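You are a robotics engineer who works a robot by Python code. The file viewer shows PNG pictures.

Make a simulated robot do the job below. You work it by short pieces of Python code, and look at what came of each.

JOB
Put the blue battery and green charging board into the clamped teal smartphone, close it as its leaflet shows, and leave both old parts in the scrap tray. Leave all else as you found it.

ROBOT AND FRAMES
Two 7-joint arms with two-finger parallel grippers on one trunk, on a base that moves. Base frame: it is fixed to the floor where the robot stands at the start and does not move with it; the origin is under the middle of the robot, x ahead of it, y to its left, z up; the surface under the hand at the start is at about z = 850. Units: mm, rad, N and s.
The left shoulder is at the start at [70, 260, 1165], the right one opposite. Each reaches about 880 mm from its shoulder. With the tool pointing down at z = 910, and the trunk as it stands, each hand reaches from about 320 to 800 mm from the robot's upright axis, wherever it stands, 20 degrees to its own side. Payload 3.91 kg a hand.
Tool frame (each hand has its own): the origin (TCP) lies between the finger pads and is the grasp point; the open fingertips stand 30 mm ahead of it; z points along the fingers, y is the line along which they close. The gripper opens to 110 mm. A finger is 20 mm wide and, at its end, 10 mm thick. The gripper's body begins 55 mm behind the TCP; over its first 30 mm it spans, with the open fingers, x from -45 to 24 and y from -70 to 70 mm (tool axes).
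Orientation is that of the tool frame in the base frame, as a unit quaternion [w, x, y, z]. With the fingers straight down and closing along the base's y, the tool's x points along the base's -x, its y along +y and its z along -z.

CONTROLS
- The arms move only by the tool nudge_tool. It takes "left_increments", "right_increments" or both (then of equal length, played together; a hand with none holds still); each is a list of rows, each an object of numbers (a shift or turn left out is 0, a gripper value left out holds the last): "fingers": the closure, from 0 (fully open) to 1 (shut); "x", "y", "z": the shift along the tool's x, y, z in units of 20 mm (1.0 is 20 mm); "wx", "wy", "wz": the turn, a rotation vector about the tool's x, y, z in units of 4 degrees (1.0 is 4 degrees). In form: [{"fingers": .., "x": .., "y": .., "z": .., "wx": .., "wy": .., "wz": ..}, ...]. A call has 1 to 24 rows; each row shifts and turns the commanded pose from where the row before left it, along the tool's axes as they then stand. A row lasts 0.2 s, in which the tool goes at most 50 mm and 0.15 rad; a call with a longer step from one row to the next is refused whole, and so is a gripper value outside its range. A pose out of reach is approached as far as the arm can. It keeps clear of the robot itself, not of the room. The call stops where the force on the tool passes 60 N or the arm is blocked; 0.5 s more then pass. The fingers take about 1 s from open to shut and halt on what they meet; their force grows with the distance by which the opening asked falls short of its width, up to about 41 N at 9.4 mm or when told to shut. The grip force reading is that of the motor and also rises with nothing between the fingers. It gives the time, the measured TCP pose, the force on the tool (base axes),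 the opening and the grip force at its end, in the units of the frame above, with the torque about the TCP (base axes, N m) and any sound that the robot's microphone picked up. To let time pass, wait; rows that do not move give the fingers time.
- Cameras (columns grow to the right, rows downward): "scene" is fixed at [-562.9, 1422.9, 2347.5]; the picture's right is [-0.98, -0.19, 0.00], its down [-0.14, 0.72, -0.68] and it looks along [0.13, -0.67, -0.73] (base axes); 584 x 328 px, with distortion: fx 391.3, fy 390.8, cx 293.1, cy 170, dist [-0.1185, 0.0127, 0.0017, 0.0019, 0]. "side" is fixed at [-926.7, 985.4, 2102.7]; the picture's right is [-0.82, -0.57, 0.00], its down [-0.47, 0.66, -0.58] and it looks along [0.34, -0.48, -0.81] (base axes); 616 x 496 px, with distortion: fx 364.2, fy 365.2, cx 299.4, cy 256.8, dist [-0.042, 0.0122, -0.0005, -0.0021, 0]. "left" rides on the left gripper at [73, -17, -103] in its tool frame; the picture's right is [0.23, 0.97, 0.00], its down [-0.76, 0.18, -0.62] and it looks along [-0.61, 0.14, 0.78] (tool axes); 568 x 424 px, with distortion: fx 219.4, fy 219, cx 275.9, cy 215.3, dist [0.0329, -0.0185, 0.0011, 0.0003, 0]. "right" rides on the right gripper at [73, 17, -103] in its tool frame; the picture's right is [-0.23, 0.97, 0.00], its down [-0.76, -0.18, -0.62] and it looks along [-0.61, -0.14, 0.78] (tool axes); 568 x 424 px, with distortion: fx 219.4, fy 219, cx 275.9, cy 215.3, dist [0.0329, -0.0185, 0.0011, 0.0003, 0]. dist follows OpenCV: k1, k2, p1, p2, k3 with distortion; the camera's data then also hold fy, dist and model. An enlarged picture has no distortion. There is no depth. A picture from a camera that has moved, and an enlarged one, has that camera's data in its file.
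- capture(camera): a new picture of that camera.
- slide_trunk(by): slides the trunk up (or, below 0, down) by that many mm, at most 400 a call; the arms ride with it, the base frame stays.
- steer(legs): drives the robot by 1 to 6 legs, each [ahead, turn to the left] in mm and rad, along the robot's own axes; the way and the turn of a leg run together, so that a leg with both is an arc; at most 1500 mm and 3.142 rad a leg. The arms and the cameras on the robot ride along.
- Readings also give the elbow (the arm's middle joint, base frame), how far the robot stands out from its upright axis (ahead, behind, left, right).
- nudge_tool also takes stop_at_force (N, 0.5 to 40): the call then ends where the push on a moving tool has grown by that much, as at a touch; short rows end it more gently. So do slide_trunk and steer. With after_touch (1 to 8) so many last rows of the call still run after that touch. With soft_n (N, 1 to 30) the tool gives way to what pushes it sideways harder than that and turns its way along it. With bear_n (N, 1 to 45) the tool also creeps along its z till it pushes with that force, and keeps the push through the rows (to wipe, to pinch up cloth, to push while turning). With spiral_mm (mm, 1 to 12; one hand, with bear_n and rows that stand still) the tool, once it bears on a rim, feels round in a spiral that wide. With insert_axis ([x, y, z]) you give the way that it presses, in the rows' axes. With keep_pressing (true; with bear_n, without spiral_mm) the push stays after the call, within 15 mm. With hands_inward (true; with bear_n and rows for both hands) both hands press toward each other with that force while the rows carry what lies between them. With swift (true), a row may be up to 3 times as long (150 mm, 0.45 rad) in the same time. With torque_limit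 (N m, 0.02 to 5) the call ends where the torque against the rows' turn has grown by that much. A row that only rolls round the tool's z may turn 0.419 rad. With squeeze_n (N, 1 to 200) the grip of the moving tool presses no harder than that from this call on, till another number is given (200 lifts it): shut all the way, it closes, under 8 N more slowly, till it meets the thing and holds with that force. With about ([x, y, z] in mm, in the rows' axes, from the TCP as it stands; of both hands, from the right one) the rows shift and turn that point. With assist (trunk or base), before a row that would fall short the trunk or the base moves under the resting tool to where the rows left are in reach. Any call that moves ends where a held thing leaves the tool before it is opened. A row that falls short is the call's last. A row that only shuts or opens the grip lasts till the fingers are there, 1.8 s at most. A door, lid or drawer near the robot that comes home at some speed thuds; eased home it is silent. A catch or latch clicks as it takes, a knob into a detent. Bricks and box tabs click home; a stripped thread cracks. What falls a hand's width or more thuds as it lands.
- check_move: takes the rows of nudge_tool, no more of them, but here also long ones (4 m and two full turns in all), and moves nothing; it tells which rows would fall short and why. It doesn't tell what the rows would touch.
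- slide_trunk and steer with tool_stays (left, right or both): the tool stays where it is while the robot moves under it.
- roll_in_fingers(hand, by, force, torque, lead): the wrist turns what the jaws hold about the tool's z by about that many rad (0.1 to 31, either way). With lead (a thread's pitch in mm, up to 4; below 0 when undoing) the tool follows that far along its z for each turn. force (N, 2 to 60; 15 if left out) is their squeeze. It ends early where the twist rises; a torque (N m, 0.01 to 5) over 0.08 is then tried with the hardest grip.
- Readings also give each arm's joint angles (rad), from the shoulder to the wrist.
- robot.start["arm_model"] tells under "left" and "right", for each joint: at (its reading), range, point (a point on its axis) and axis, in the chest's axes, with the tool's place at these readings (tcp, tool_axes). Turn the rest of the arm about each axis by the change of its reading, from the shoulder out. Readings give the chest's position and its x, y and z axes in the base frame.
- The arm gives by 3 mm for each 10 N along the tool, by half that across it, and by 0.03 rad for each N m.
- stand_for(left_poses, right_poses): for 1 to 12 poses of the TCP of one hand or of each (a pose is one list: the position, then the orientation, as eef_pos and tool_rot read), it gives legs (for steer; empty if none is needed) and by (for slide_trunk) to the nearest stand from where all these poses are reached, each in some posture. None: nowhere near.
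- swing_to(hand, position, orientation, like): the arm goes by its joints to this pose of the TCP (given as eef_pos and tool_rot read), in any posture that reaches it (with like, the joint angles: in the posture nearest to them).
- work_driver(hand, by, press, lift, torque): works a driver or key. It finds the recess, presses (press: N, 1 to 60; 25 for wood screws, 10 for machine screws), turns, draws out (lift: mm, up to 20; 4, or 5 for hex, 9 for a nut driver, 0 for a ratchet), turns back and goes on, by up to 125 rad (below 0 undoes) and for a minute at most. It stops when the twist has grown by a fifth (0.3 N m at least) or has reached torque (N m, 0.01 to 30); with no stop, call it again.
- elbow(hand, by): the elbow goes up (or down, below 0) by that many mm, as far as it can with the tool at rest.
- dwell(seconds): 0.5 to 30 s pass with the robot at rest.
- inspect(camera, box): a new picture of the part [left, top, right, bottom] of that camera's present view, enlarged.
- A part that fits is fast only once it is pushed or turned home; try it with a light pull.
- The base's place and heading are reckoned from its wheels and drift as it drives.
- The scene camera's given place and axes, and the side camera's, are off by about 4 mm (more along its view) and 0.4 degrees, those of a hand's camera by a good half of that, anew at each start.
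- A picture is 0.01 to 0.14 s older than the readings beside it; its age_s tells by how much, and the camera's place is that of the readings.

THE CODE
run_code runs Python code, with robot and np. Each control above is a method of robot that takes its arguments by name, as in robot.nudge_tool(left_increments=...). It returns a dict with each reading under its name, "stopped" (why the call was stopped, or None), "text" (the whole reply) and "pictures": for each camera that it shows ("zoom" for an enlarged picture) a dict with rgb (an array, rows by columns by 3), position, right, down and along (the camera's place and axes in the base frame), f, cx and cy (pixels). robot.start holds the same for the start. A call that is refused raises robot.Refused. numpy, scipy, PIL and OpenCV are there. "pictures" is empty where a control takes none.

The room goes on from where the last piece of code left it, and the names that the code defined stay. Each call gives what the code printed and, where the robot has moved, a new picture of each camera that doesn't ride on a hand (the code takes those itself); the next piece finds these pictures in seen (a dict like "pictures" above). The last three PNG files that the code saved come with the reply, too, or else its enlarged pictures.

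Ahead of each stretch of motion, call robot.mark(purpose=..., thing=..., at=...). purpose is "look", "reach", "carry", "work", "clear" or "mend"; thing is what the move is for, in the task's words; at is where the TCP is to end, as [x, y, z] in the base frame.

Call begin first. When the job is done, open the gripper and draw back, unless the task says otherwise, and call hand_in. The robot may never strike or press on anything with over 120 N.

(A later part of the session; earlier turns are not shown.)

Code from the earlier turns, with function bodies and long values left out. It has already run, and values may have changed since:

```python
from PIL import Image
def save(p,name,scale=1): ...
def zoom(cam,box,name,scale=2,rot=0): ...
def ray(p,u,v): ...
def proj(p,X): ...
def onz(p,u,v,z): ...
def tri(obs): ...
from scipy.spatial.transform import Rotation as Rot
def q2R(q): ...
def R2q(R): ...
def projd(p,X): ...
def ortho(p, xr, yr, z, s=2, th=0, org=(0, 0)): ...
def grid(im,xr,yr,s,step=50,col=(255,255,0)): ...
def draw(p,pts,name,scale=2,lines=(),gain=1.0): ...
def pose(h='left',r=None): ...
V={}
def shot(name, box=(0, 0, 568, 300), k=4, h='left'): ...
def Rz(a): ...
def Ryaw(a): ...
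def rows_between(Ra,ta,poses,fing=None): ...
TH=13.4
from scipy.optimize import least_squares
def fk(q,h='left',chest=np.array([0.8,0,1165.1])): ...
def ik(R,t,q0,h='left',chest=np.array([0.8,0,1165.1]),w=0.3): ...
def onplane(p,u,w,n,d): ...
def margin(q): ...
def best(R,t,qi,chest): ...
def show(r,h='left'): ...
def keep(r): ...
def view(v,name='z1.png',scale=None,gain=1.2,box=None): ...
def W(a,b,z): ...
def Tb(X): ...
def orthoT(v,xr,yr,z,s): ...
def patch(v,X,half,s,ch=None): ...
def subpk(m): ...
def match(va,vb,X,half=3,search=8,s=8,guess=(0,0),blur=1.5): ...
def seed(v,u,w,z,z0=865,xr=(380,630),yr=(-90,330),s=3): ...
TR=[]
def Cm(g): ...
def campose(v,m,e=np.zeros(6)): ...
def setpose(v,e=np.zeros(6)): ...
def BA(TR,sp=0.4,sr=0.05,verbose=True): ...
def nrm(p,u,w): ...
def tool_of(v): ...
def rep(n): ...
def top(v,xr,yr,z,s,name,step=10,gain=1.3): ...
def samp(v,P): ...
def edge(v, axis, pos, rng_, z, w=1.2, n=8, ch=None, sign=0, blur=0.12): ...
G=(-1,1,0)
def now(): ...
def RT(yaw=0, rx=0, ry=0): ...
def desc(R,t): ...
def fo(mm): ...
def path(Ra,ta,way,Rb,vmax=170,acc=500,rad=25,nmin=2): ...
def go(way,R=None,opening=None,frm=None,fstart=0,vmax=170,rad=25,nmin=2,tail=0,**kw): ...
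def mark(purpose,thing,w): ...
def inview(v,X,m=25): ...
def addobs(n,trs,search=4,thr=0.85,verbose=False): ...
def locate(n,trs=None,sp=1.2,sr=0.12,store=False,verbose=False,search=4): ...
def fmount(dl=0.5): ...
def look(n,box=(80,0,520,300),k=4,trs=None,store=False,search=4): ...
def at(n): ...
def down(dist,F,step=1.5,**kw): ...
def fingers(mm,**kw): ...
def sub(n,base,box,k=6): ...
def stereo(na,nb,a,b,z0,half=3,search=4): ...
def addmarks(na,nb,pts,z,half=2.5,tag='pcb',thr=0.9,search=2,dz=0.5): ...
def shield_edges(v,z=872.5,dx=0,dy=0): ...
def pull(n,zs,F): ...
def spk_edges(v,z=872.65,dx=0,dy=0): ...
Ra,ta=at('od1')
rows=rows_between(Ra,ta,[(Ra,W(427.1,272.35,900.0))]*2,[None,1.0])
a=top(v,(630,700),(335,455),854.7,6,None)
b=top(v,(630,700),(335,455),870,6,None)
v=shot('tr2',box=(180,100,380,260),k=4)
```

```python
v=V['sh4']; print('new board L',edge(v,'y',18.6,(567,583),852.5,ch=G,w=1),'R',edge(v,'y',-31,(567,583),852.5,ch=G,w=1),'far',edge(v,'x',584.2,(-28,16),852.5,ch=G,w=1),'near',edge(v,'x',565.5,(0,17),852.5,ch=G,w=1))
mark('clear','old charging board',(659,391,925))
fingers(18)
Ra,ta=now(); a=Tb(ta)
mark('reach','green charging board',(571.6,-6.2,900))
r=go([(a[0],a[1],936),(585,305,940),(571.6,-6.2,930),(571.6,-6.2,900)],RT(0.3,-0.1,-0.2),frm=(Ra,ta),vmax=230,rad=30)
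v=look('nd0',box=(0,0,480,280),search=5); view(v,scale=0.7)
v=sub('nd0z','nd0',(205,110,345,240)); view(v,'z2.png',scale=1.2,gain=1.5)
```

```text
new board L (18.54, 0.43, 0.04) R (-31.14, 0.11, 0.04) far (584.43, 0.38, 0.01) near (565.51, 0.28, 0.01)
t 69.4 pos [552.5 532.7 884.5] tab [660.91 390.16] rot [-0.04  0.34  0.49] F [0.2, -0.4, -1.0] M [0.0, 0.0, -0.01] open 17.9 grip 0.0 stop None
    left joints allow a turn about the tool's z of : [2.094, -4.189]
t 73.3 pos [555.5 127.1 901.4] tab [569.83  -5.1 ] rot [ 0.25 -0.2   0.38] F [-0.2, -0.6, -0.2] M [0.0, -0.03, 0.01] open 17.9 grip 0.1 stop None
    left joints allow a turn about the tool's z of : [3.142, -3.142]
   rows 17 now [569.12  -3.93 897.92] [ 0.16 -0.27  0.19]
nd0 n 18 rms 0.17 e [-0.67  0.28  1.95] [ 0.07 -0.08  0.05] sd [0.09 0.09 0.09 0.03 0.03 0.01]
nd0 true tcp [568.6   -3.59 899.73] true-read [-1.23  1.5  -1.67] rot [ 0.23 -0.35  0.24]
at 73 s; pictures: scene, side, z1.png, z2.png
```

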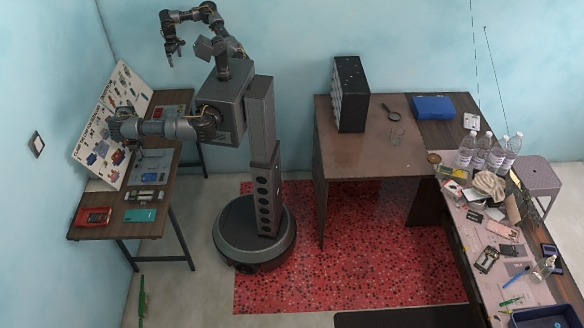

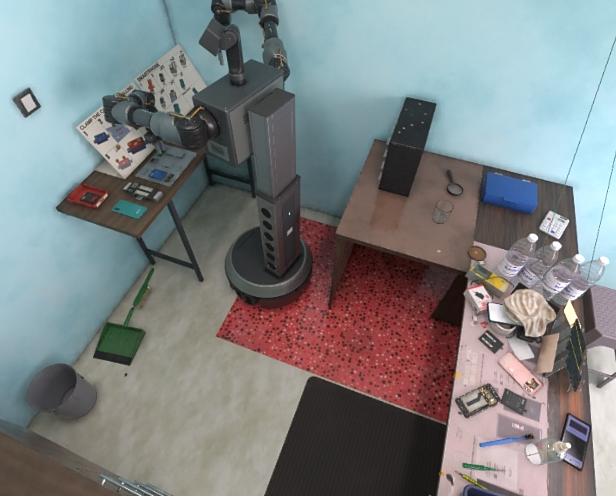

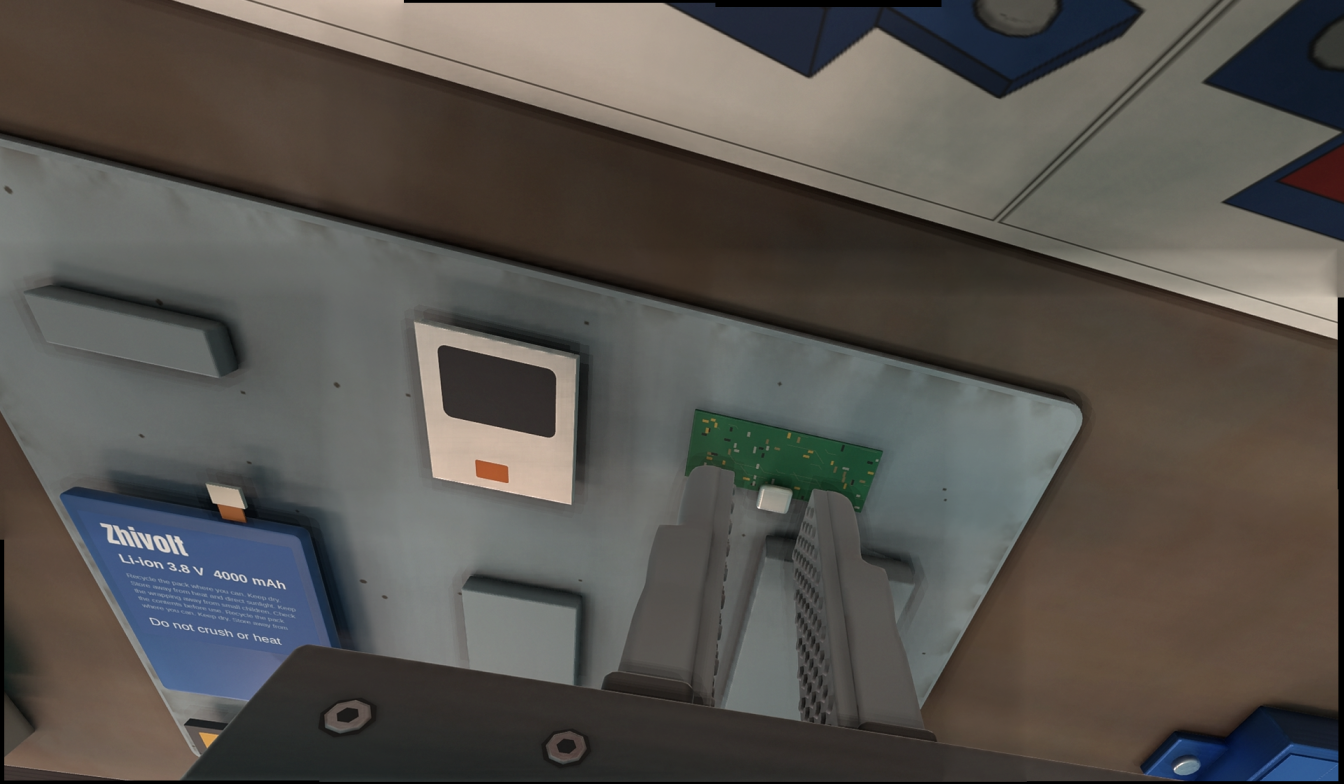

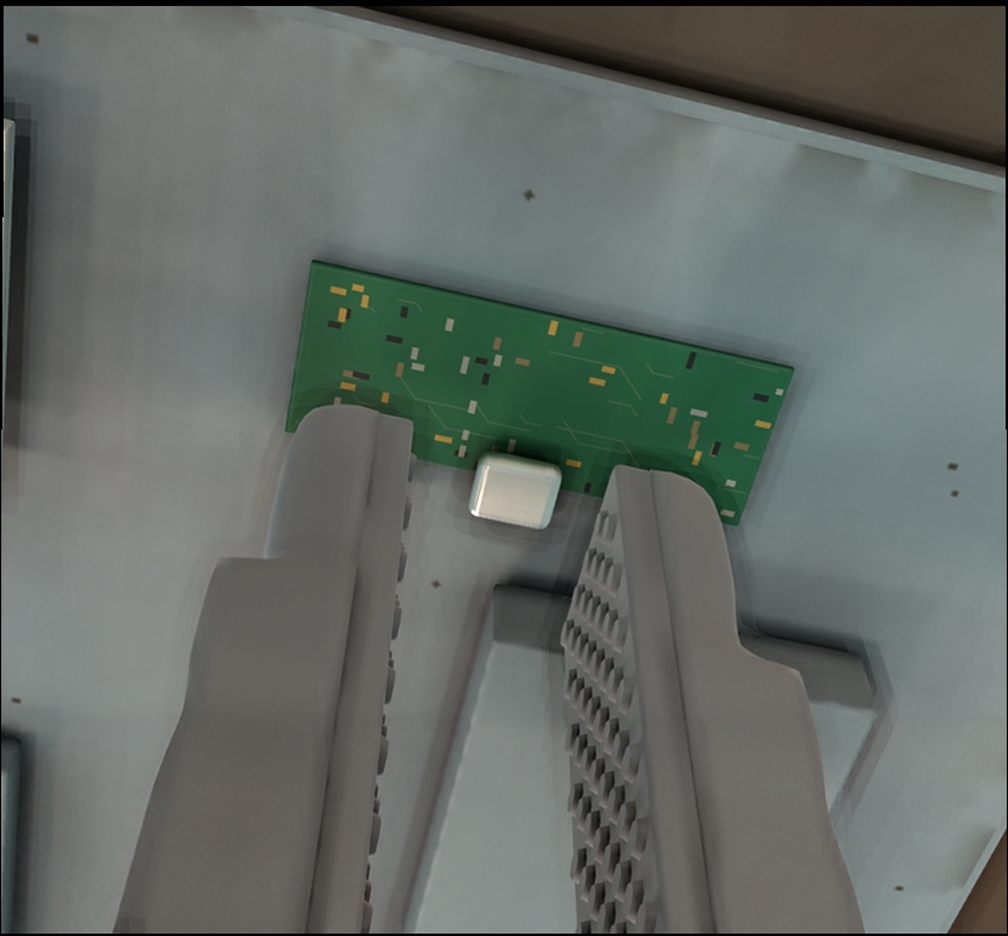

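```python
v=V['nd0z']; print('new board L',edge(v,'y',18.6,(573,583),852.5,ch=G,w=1),'R',edge(v,'y',-31,(567,583),852.5,ch=G,w=1),'far',edge(v,'x',584.2,(-28,16),852.5,ch=G,w=1))
r=go([(571.6,-6.2,885.8)],RT(0.28,0.1,-0.25),frm=at('nd0'),nmin=3)
r=down(5,2.0,step=1.0)
v=look('nd1',box=(0,0,480,280))
v=sub('nd1z','nd1',(205,130,345,250)); view(v,'z1.png',scale=1.3,gain=1.5)
print('new board L',edge(v,'y',18.6,(573,583),852.5,ch=G,w=1),'R',edge(v,'y',-31,(575,583),852.5,ch=G,w=1),'far',edge(v,'x',584.2,(-28,16),852.5,ch=G,w=1))
```

```text
new board L (18.4, 0.36, 0.01) R (-31.34, 0.26, 0.01) far (584.42, 0.29, 0.01)
t 74.3 pos [560.1 126.9 887.4] tab [574.26  -6.36] rot [-0.2  -0.25 -0.19] F [-0.5, 0.2, -0.9] M [0.01, -0.02, -0.04] open 17.9 grip 0.1 stop None
    left joints allow a turn about the tool's z of : [3.142, -3.142]
   rows 3 now [572.2   -6.94 885.89] [-0.39 -0.27 -0.2 ]
t 75.8 pos [560.3 124.3 885.3] tab [573.85  -8.93] rot [-0.19 -0.37 -0.19] F [-0.6, 0.7, 0.6] M [0.01, 0.0, 0.01] open 18.0 grip 0.0 stop stopped in row 5 (left hand): the force on the tool changed by as much as was asked; the commanded pose now lies on the row's line, as far along as the tool got
    left joints allow a turn about the tool's z of : [3.142, -3.142]
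   now [572.83  -7.54 882.43] [-0.34 -0.3  -0.17]
nd1 n 14 rms 0.17 e [-0.48  0.53  0.71] [ 0.1   0.02 -0.02] sd [0.07 0.12 0.13 0.04 0.03 0.01]
nd1 true tcp [572.31  -6.78 883.14] true-read [-1.54  2.15 -2.16] rot [-0.23 -0.28 -0.19]
new board L (18.12, 0.16, 0.01) R (-31.62, 0.4, 0.15) far (584.45, 0.25, 0.02)
at 76 s; pictures: scene, side, z1.png
```

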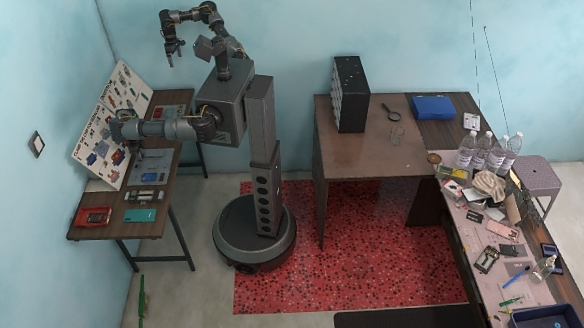

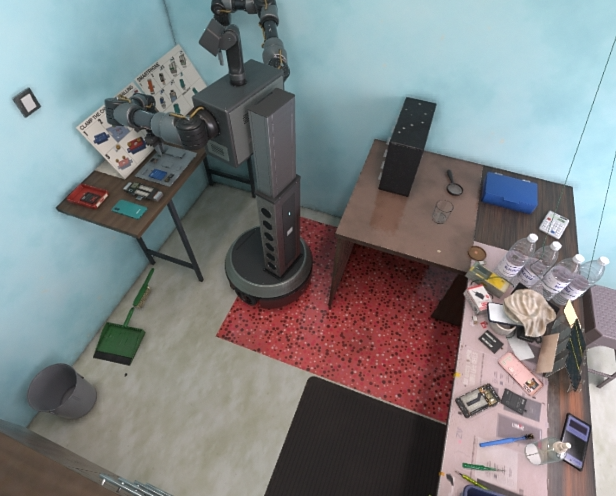

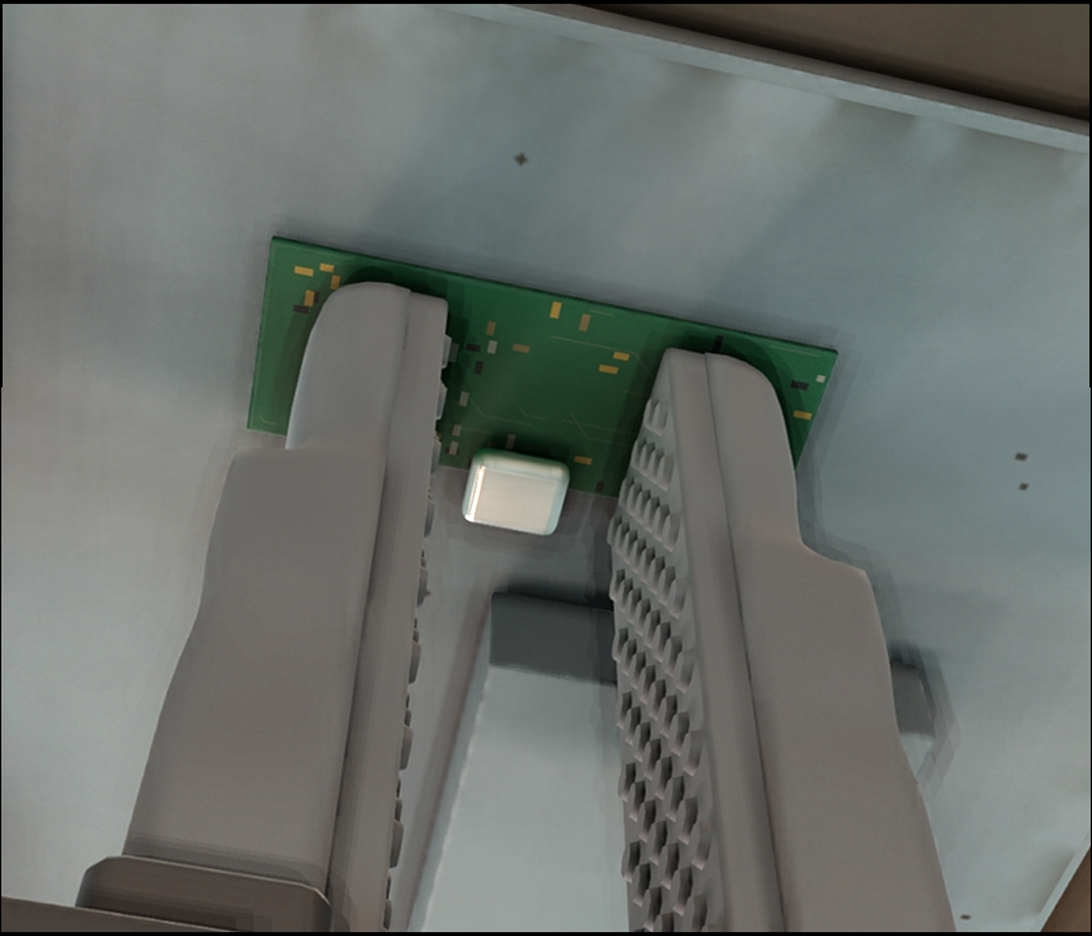

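```python
for t in TR:
    if t['z']==856: t['gone']=True; t['part']='newboard'
Ra,ta=at('nd1')
rows=rows_between(Ra,ta,[(Ra,W(572.0,-6.75,883.45))]*2,[None,1.0])
r=keep(robot.nudge_tool(left_increments=rows,squeeze_n=30))
v=look('nd2',box=(0,0,480,280)); v=sub('nd2z','nd2',(205,130,345,250)); view(v,'z2.png',scale=1.2,gain=1.5)
print('new board L',edge(v,'y',18.1,(567,583),852.5,ch=G,w=1),'R',edge(v,'y',-31.6,(567,583),852.5,ch=G,w=1),'far',edge(v,'x',584.2,(-28,16),852.5,ch=G,w=1))
```

```text
t 76.9 pos [558.7 124.7 886.3] tab [572.39  -8.17] rot [-0.2  -0.25  0.15] F [-0.2, -0.2, 0.3] M [0.03, 0.0, 0.01] open 7.7 grip 31.4 stop None
    left joints allow a turn about the tool's z of : [3.142, -3.142]
nd2 n 14 rms 0.2 e [-1.09  1.28  0.84] [ 0.12 -0.02 -0.08] sd [0.08 0.1  0.11 0.03 0.04 0.02]
nd2 true tcp [571.54  -6.99 883.98] true-read [-0.85  1.19 -2.32] rot [-0.25 -0.27  0.1 ]
new board L (17.95, 0.63, 0.01) R (-31.79, 0.6, 0.02) far (583.95, 0.6, 0.01)
at 77 s; pictures: scene, side, z2.png
```

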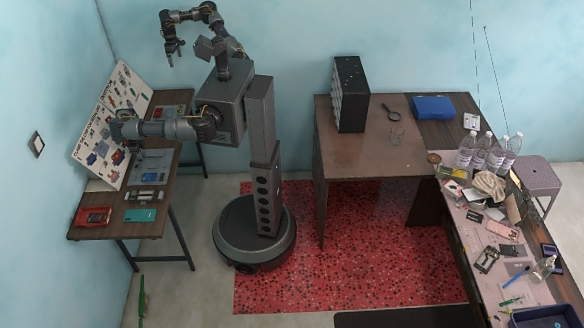

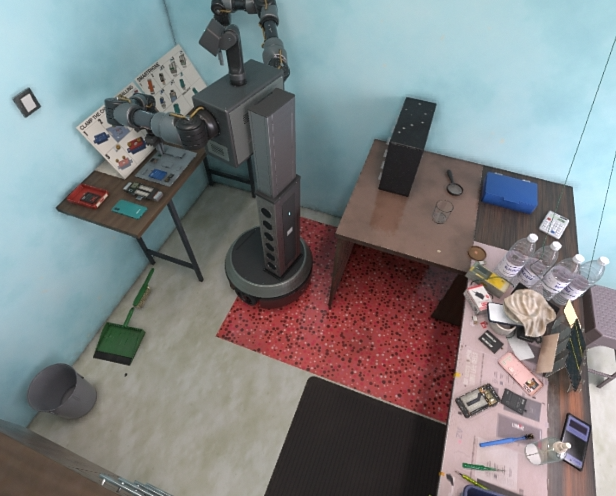

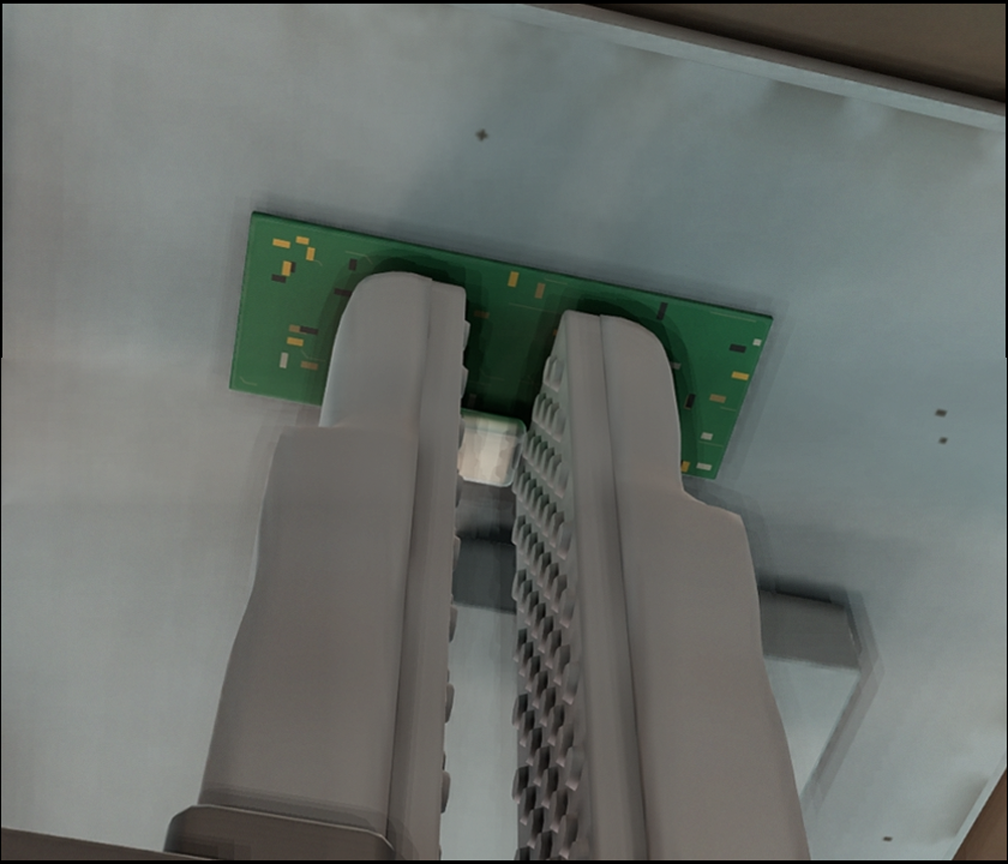

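```python
mark('carry','green charging board',(427,272.3,900.7))
r=go([(571.5,-7,922),(427,272.3,932),(427,272.3,907)],RT(-0.2,-0.1,-0.15),frm=at('nd2'),vmax=190,rad=22)
v=look('nd3',box=(100,0,568,280)); v=sub('nd3z','nd3',(205,110,345,250)); view(v,'z1.png',scale=1.2,gain=1.7)
def inhand(v,ref,pts,z,half=2.2,search=3,rel=None):
    """pose of a held flat part: its marks (places in the reference view) found in view v. Returns the part's pose (maps reference place -> present place)."""
    R1,t1=tool_of(V[ref]) if rel is None else rel; R2,t2=tool_of(v)
    Rg=R2@R1.T; tg=t2-Rg@t1           # guess: rigid with the hand
    for it in range(2):
        vv=dict(v); C=np.stack([v['right'],v['down'],v['along']],1); C=Rg.T@C
        vv['right'],vv['down'],vv['along']=C[:,0],C[:,1],C[:,2]; vv['position']=Rg.T@(v['position']-tg)
        P=[];U=[];D=[]
        for a,b in pts:
            X=W(a,b,z); m=match(V[ref],vv,X,half=half,search=search if it==0 else 1,s=12)
            if m and m[1]>0.8: P.append(X);U.append(projd(vv,m[0]));D.append(Tb(m[0]-X)[:2])
        P=np.array(P);U=np.array(U); c0=P.mean(0)
        def f(x):
            Q=(P-c0)@Rot.from_rotvec(x[3:],degrees=True).as_matrix().T+c0+x[:3]
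            return np.r_[(projd(vv,Q)-U).ravel()/0.3,x[:2]/2,x[2]/0.7,x[3:]/1.5]
        s=least_squares(f,np.zeros(6),loss='soft_l1',f_scale=2); x=s.x
        Rd=Rot.from_rotvec(x[3:],degrees=True).as_matrix(); td=c0+x[:3]-Rd@c0
        if it==0: print('  slip',np.round(Tb(x[:3]),2),np.round(Rz(-TH)@x[3:],2),'n',len(P),'rms',round(0.3*np.sqrt(np.mean(s.fun[:-6]**2)),2),'sd',np.round(np.sqrt(np.diag(np.linalg.inv(s.jac.T@s.jac))),2))
        Rg,tg=Rg@Rd,Rg@td+tg
    return Rg,tg
BP=[(581.5,13.5),(579,14),(572.5,12),(569.5,12.5),(582.5,-7.5),(581,-29.5),(578,-30),(575,-29),(570.5,-29.5),(567,-29.5),(582.5,-21.5)]
Rg,tg=inhand(V['nd3z'],'nd2z',BP,852.5,half=1.8)
print('board centre now',np.round(Tb(Rg@W(574.45,-6.92,852.5)+tg),2),'rot',np.round(Rz(-TH)@Rot.from_matrix(Rg@Rz(0.6)).as_rotvec(degrees=True),2))
```

```text
t 80.4 pos [354.4 363.8 909.9] tab [429.06 271.76] rot [ 0.   0.  -0.3] F [1.4, 0.1, 0.4] M [0.04, -0.02, 0.01] open 7.7 grip 30.9 stop None
    left joints allow a turn about the tool's z of : [2.793, -3.142]
   rows 16 now [428.13 271.35 908.43] [ 0.08  0.03 -0.23]
nd3 n 16 rms 0.08 e [ 0.72  1.06 -0.46] [-0.03  0.01 -0.11] sd [0.09 0.05 0.09 0.02 0.03 0.01]
nd3 true tcp [428.8  272.51 907.99] true-read [-0.26  0.75 -1.91] rot [ 0.05  0.04 -0.34]
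  slip [-0.07  0.   -0.12] [-0.08  0.04  0.  ] n 11 rms 0.39 sd [0.05 0.02 0.09 0.18 0.26 0.09]
board centre now [431.47 272.72 876.38] rot [0.22 0.36 0.16]
at 80 s; pictures: scene, side, z1.png
```

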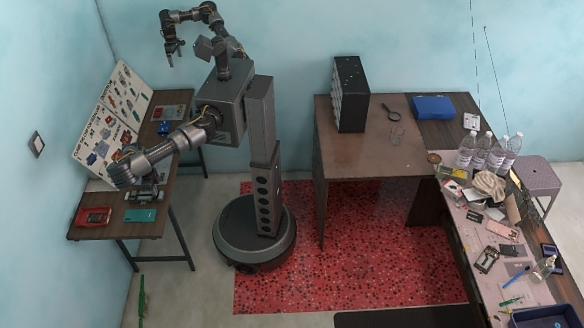

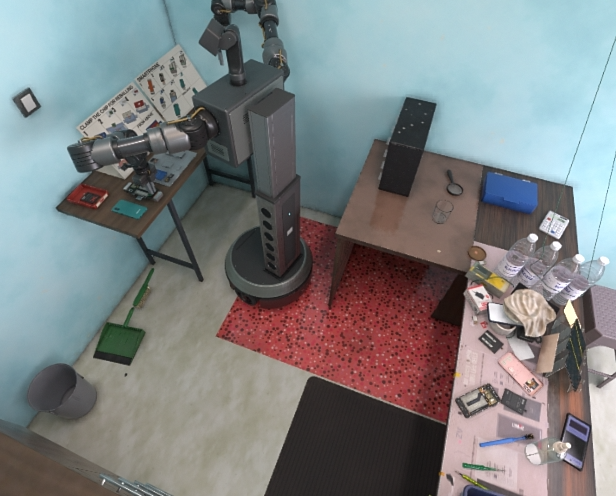

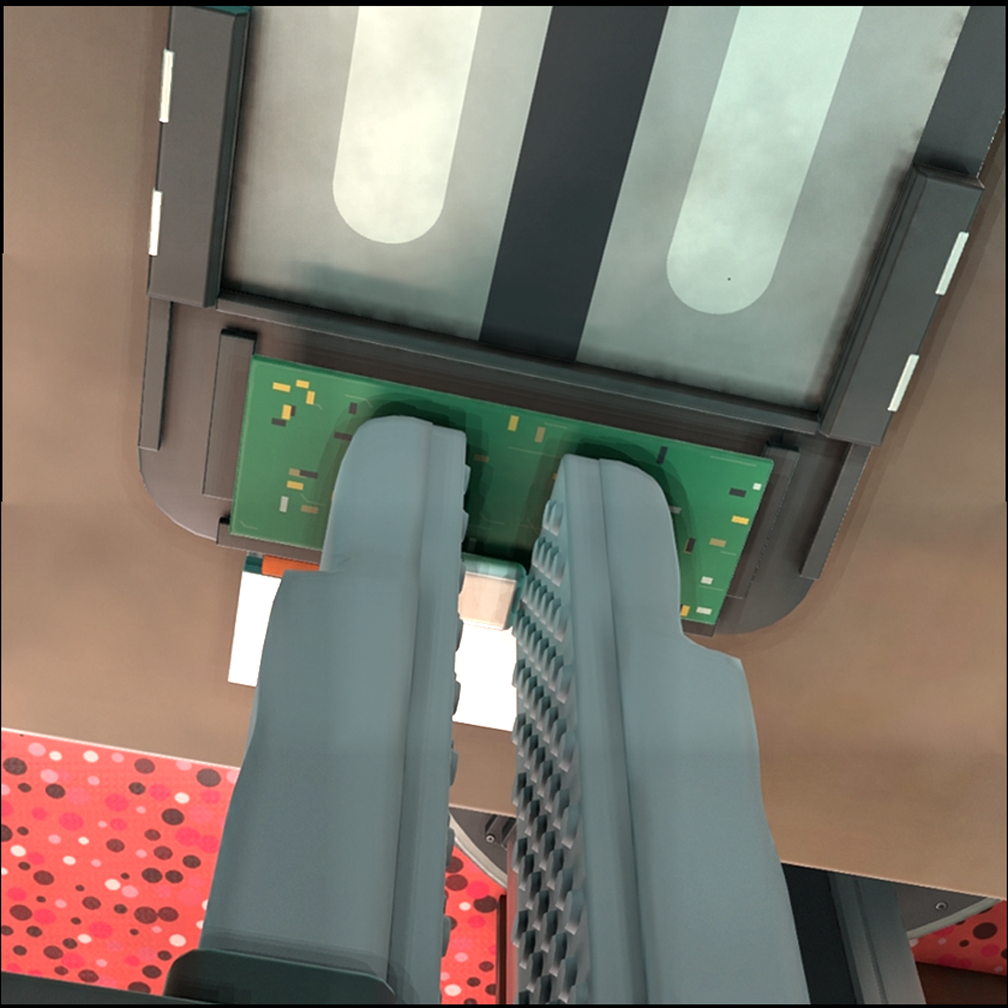

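```python
def virt(v,Rg,tg):
    vv=dict(v); C=Rg.T@np.stack([v['right'],v['down'],v['along']],1)
    vv['right'],vv['down'],vv['along']=C[:,0],C[:,1],C[:,2]; vv['position']=Rg.T@(v['position']-tg); return vv
def rigid2d(va,vb,pts,z,R0_,t0_,half=1.8,search=1.5,thr=0.7):
    """map (R,t) from the part's place in va to the like part's place in vb"""
    vv=virt(vb,R0_,t0_); A=[];B=[]
    for a,b in pts:
        X=W(a,b,z); m=match(va,vv,X,half=half,search=search,s=12)
        if m and m[1]>thr: A.append(X);B.append(m[0])
    A=np.array(A);B=np.array(B); c0=A.mean(0)
    f=lambda x: (((A-c0)@Rz(x[2]).T+c0+np.array([x[0],x[1],0]))-B)[:,:2].ravel()/0.05
    s=least_squares(f,np.zeros(3),loss='soft_l1'); x=s.x; print('  fit n',len(A),np.round(x,2),'res',np.round(np.abs(s.fun).max()*0.05,2))
    Rd=Rz(x[2]); td=c0+np.array([x[0],x[1],0])-Rd@c0
    return R0_@Rd,R0_@td+t0_
cN=W(574.45,-6.92,852.5)
Rs=Rz(0.25-0.6); ts=W(429.9,272.33,869.25)-Rs@cN
Rs,ts=rigid2d(V['nd2z'],V['od2z'],BP,852.5,Rs,ts)
print('seat',np.round(Tb(Rs@cN+ts),2),np.round(Rot.from_matrix(Rs@Rz(0.6)).as_rotvec(degrees=True),2))
def need(v,Rg,tg,Rs,ts,c0):
    """tool pose that puts the held part on its seat"""
    R2,t2=tool_of(v); Rd=Rs@Rg.T; td=ts-Rd@tg
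    e=Tb(Rg@c0+tg-(Rs@c0+ts)); er=Rz(-TH)@Rot.from_matrix(Rg@Rs.T).as_rotvec(degrees=True)
    print('  part minus seat',np.round(e,2),np.round(er,2)); return Rd@R2,Rd@t2+td,e,er
Rn,tn,e,er=need(V['nd3z'],Rg,tg,Rs,ts,cN); print(desc(Rn,tn))
def step(n,d,rot=(0,0,0),rows=3,**kw):
    Ra,ta=at(n); Rb=Rz(TH)@Rot.from_rotvec(rot,degrees=True).as_matrix()@Rz(-TH)@Ra
    ps=path(Ra,ta,[ta+W(*d)],Rb,nmin=rows); return keep(robot.nudge_tool(left_increments=rows_between(Ra,ta,ps),**kw))
r=step('nd3',(-e[0]*0.85,-e[1]*0.85,-e[2]+2.6),rot=(-er[0]*0.4,-er[1]*0.4,-er[2]*0.4),stop_at_force=3)
def check_board(n):
    v=look(n,box=(100,0,568,280)); v=sub(n+'z',n,(205,110,345,250)); view(v,'z1.png',scale=1.2,gain=1.7)
    Rg,tg=inhand(v,'nd2z',BP,852.5,half=1.8); return need(v,Rg,tg,Rs,ts,cN)
Rn,tn,e,er=check_board('nd4')
```

```text
fit n 10 [ 0.03  0.18 -0.22] res 0.19
seat [429.98 272.5  869.25] [0.   0.   0.03]
  part minus seat [1.49 0.22 7.13] [0.22 0.36 0.13]
(array([427.12, 272.42, 900.85]), array([-0.17, -0.32, -0.47]))
t 81.3 pos [354.4 363.  905. ] tab [428.88 270.99] rot [ 0.11  0.01 -0.3 ] F [0.0, -0.6, -0.6] M [-0.04, -0.02, -0.01] open 7.7 grip 31.3 stop None
    left joints allow a turn about the tool's z of : [2.793, -3.142]
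nd4 n 15 rms 0.09 e [ 1.14  0.5  -0.26] [0.09 0.08 0.03] sd [0.09 0.05 0.09 0.02 0.03 0.01]
nd4 true tcp [427.91 271.49 903.19] true-read [-0.96  0.5  -1.81] rot [ 0.06 -0.04 -0.34]
  slip [-0.09 -0.   -0.15] [-0.15 -0.25  0.02] n 11 rms 0.34 sd [0.04 0.02 0.09 0.18 0.25 0.09]
  part minus seat [ 0.62 -0.8   2.3 ] [ 0.17 -0.01  0.14]
at 81 s; pictures: scene, side, z1.png
```

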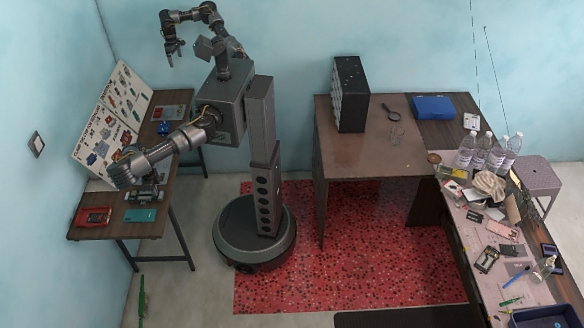

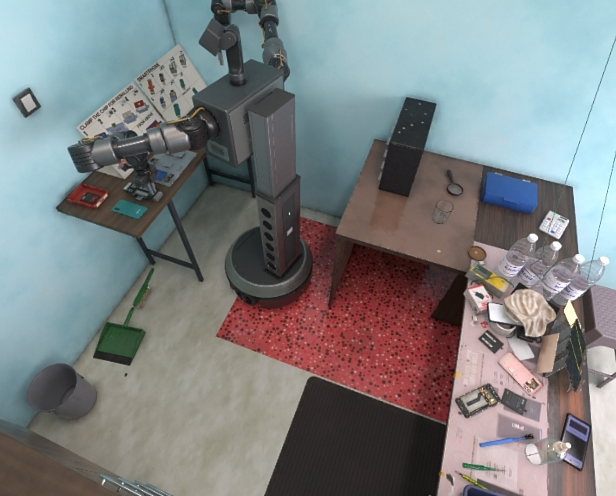

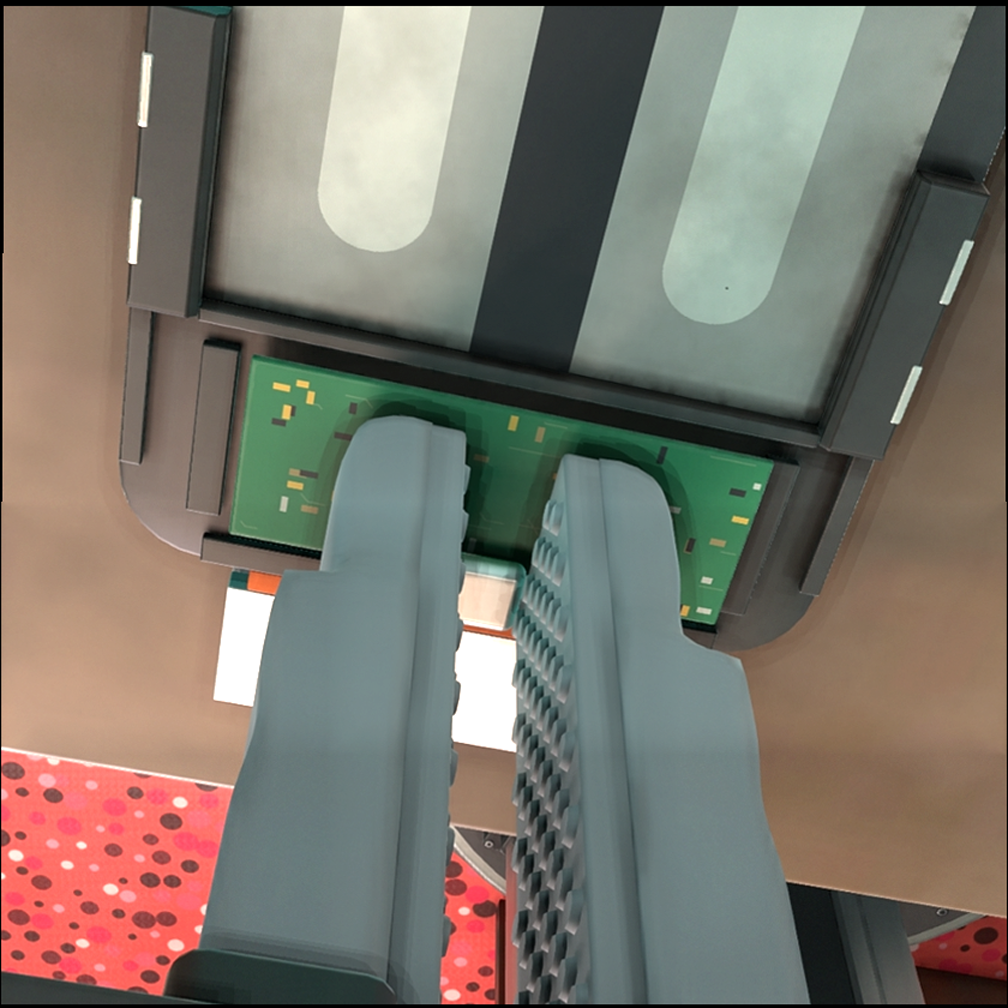

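```python
def settle(n,d,depth,F=2.5,stp=0.8,rot=(0,0,0),**kw):
    Ra,ta=at(n); Rb=Rz(TH)@Rot.from_rotvec(rot,degrees=True).as_matrix()@Rz(-TH)@Ra
    k=int(np.ceil(depth/stp)); ps=[(Rb,ta+W(d[0],d[1],-0.3))]+[(Rb,ta+W(d[0],d[1],-0.3-(depth-0.3)*(i+1)/k)) for i in range(k)]
    return keep(robot.nudge_tool(left_increments=rows_between(Ra,ta,ps),stop_at_force=F,**kw))
r=settle('nd4',(-0.5,0.65),4.3)
Rn,tn,e,er=check_board('nd5')
```

```text
t 83.0 pos [354.2 362.9 903.5] tab [428.66 270.94] rot [ 0.   0.  -0.3] F [0.1, -0.8, 2.0] M [-0.03, -0.02, 0.04] open 7.7 grip 31.4 stop stopped in row 6 (left hand): the force on the tool changed by as much as was asked; the commanded pose now lies on the row's line, as far along as the tool got
    left joints allow a turn about the tool's z of : [2.793, -3.142]
    heard : snap
nd5 n 15 rms 0.08 e [0.48 1.14 0.12] [ 0.08  0.02 -0.  ] sd [0.09 0.05 0.09 0.02 0.03 0.01]
nd5 true tcp [427.12 272.26 900.57] true-read [-1.54  1.33 -2.93] rot [ 0.03 -0.04 -0.3 ]
  slip [-0.08 -0.03 -0.05] [-0.37 -0.47 -0.13] n 10 rms 0.36 sd [0.05 0.02 0.09 0.21 0.27 0.11]
  part minus seat [-0.17 -0.06 -0.3 ] [-0.16 -0.21  0.08]
at 83 s; pictures: scene, side, z1.png
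```

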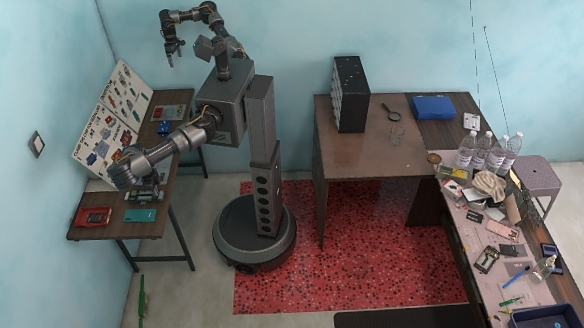

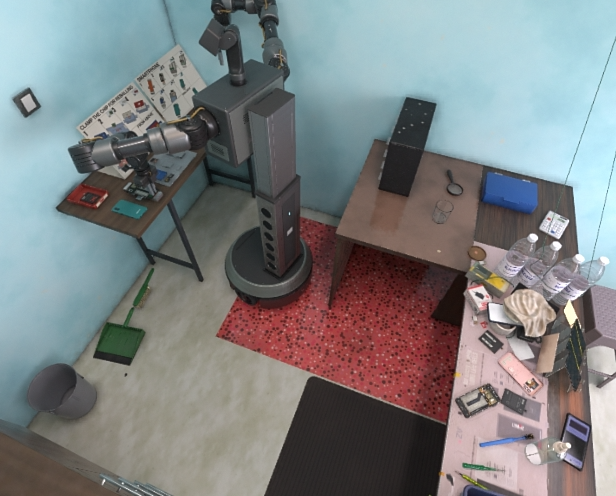

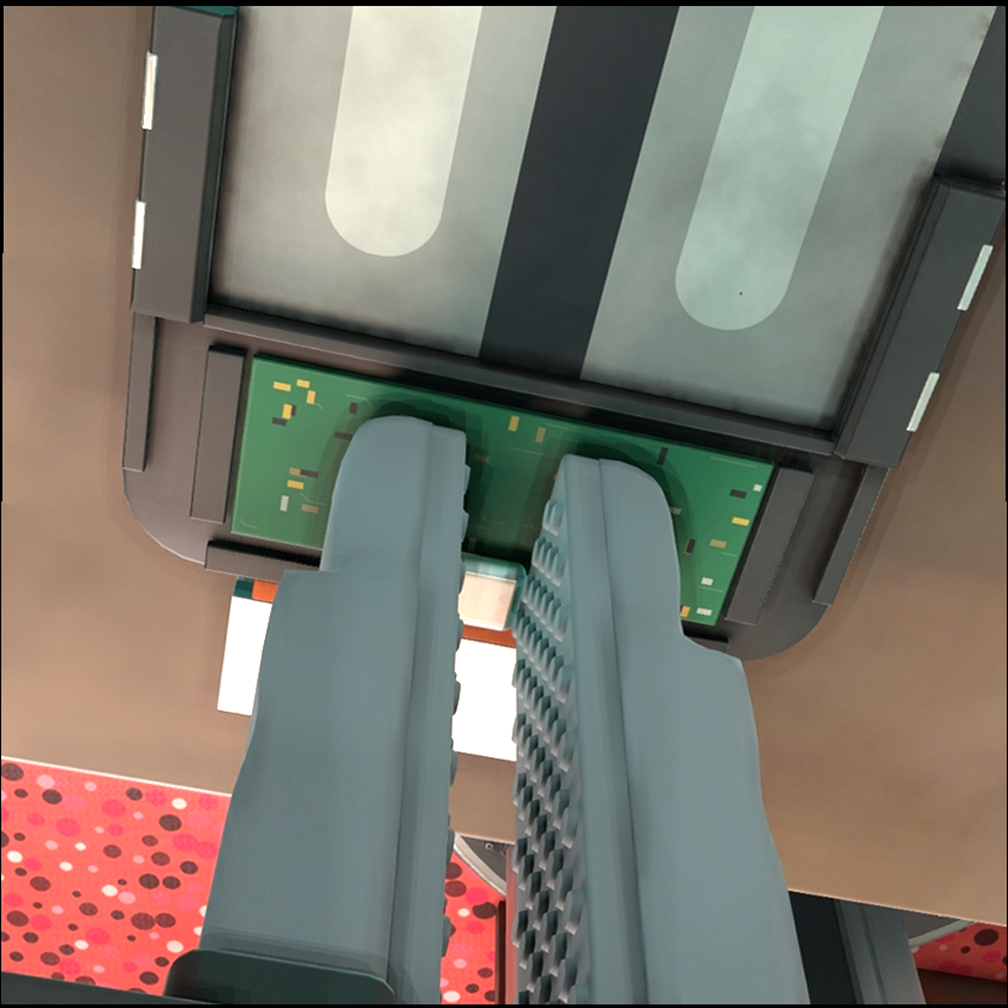

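```python
SP=[(436,296),(435,276.5),(424.5,295),(432.5,293),(437,264),(427,249),(437,249),(427,264)]
R1,t1=at('sp2'); R2,t2=at('sp4'); Rk=R2@R1.T; tk=t2-Rk@t1
cS=W(430.2,272.35,872.65)
print('expected',np.round(Tb(Rk@cS+tk),2))
Rk,tk=rigid2d(V['sp2z'],V['nd5'],SP,872.65,Rk,tk,half=2.5)
print('found',np.round(Tb(Rk@cS+tk),2),np.round(Rot.from_matrix(Rk).as_rotvec(degrees=True),2))
g=Tb(Rk@t1+tk); print(g)
mark('clear','green charging board',(427.1,272.3,925))
fingers(18)
mark('reach','speaker module',(g[0],g[1],889.2))
r=go([(427.1,272.3,928),(g[0],g[1],926),(g[0],g[1],889.3)],RT(0.22),opening=68,frm=at('nd5'),fstart=0.25,vmax=160,rad=20)
v=look('sk0',box=(0,0,480,280)); view(v,scale=0.7)
v=sub('sk0z','sk0',(205,120,345,250))
R2,t2=at('sk0')
Rk,tk=rigid2d(V['sp2z'],V['sk0z'],SP,872.65,Rk,tk,half=2.5)
print('speaker',np.round(Tb(Rk@cS+tk),2),np.round(Rot.from_matrix(Rk).as_rotvec(degrees=True),2),'grip at',desc(Rk@R1,Rk@t1+tk))
```

```text
expected [423.98 146.26 861.79]
  fit n 8 [-0.05  0.01 -0.01] res 0.07
found [423.94 146.28 861.79] [ 0.01 -0.01 -0.01]
[423.58880617 146.25068199 889.13794507]
t 83.6 pos [351.6 363.6 901.8] tab [426.29 272.22] rot [ 0.05 -0.46 -0.3 ] F [1.1, -0.6, 0.4] M [-0.01, 0.02, -0.02] open 17.9 grip 0.0 stop None
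    left joints allow a turn about the tool's z of : [2.793, -3.142]
t 86.0 pos [378.6 240.3 891.7] tab [423.98 146.02] rot [ 0.17 -0.44  0.15] F [-0.5, -0.1, 0.8] M [0.0, 0.03, 0.02] open 68.2 grip 0.1 stop None
    left joints allow a turn about the tool's z of : [3.142, -2.793]
   rows 9 now [422.87 146.32 889.82] [-0.17 -0.42  0.2 ]
sk0 n 13 rms 0.14 e [0.09 0.55 0.53] [ 0.2   0.03 -0.  ] sd [0.11 0.06 0.07 0.03 0.04 0.01]
sk0 true tcp [422.91 147.23 890.33] true-read [-1.08  1.21 -1.37] rot [ 0.03 -0.4   0.19]
  fit n 8 [-0.01 -0.03 -0.  ] res 0.03
speaker [423.92 146.25 861.79] [ 0.01 -0.01 -0.01] grip at (array([423.57, 146.23, 889.14]), array([ 0.03, -0.06,  0.21]))
at 86 s; pictures: scene, side, z1.png
```

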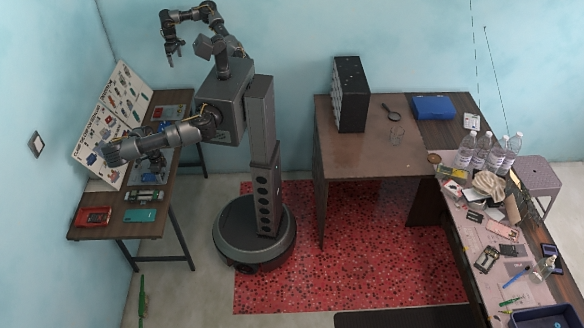

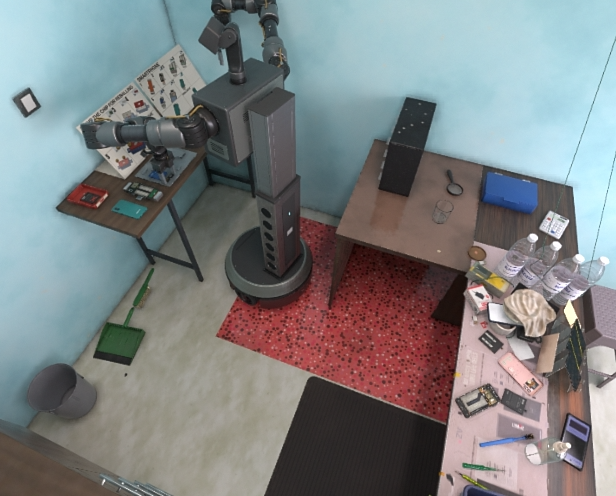

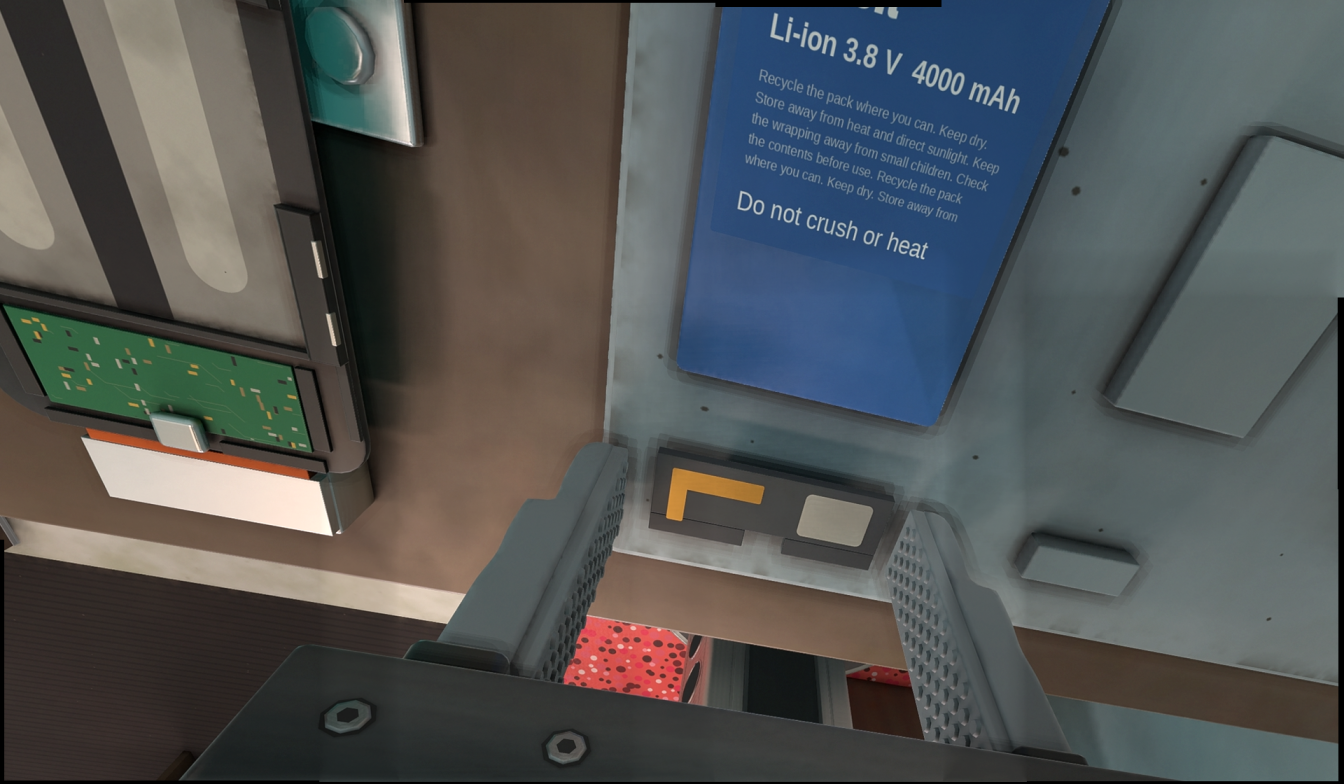

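```python
Rb_,tb_=rigid2d(V['nd2z'],V['sk0'],BP,852.5,Rs,ts); print('board vs seat',np.round(Tb(Rb_@cN+tb_-(Rs@cN+ts)),2))
Ra,ta=at('sk0')
rows=rows_between(Ra,ta,[(Ra,W(423.5,146.4,889.85))]*2,[None,1.0])
r=keep(robot.nudge_tool(left_increments=rows,squeeze_n=25))
v=look('sk1',box=(0,0,480,280)); v=sub('sk1z','sk1',(205,120,345,250)); view(v,scale=1.1,gain=1.6)
Rk,tk=rigid2d(V['sp2z'],V['sk1z'],SP,872.65,Rk,tk,half=2.5)
I3,Z3=np.eye(3),np.zeros(3)
Rn,tn,e,er=need(V['sk1z'],Rk,tk,I3,Z3,cS); print('seat tool pose',desc(Rn,tn))
```

```text
fit n 8 [-0.01 -0.06  0.06] res 0.13
board vs seat [-0.03 -0.06 -0.  ]
t 87.0 pos [378.3 240.  891.5] tab [423.62 145.8 ] rot [ 0.14 -0.21  0.15] F [0.2, -0.6, 0.4] M [0.03, -0.02, 0.04] open 57.5 grip 23.0 stop None
    left joints allow a turn about the tool's z of : [3.142, -2.793]
sk1 n 13 rms 0.11 e [0.71 1.25 1.06] [ 0.09 -0.03 -0.01] sd [0.11 0.06 0.06 0.02 0.04 0.01]
sk1 true tcp [422.51 146.28 889.93] true-read [-1.11  0.49 -1.57] rot [ 0.   -0.34  0.17]
  fit n 8 [-1.24 -0.39  0.15] res 0.21
  part minus seat [  -7.58 -126.19  -10.86] [ 0.01 -0.01  0.14]
seat tool pose (array([430.1 , 272.48, 900.79]), array([-0.  , -0.33,  0.03]))
at 87 s; pictures: scene, side, z1.png
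```

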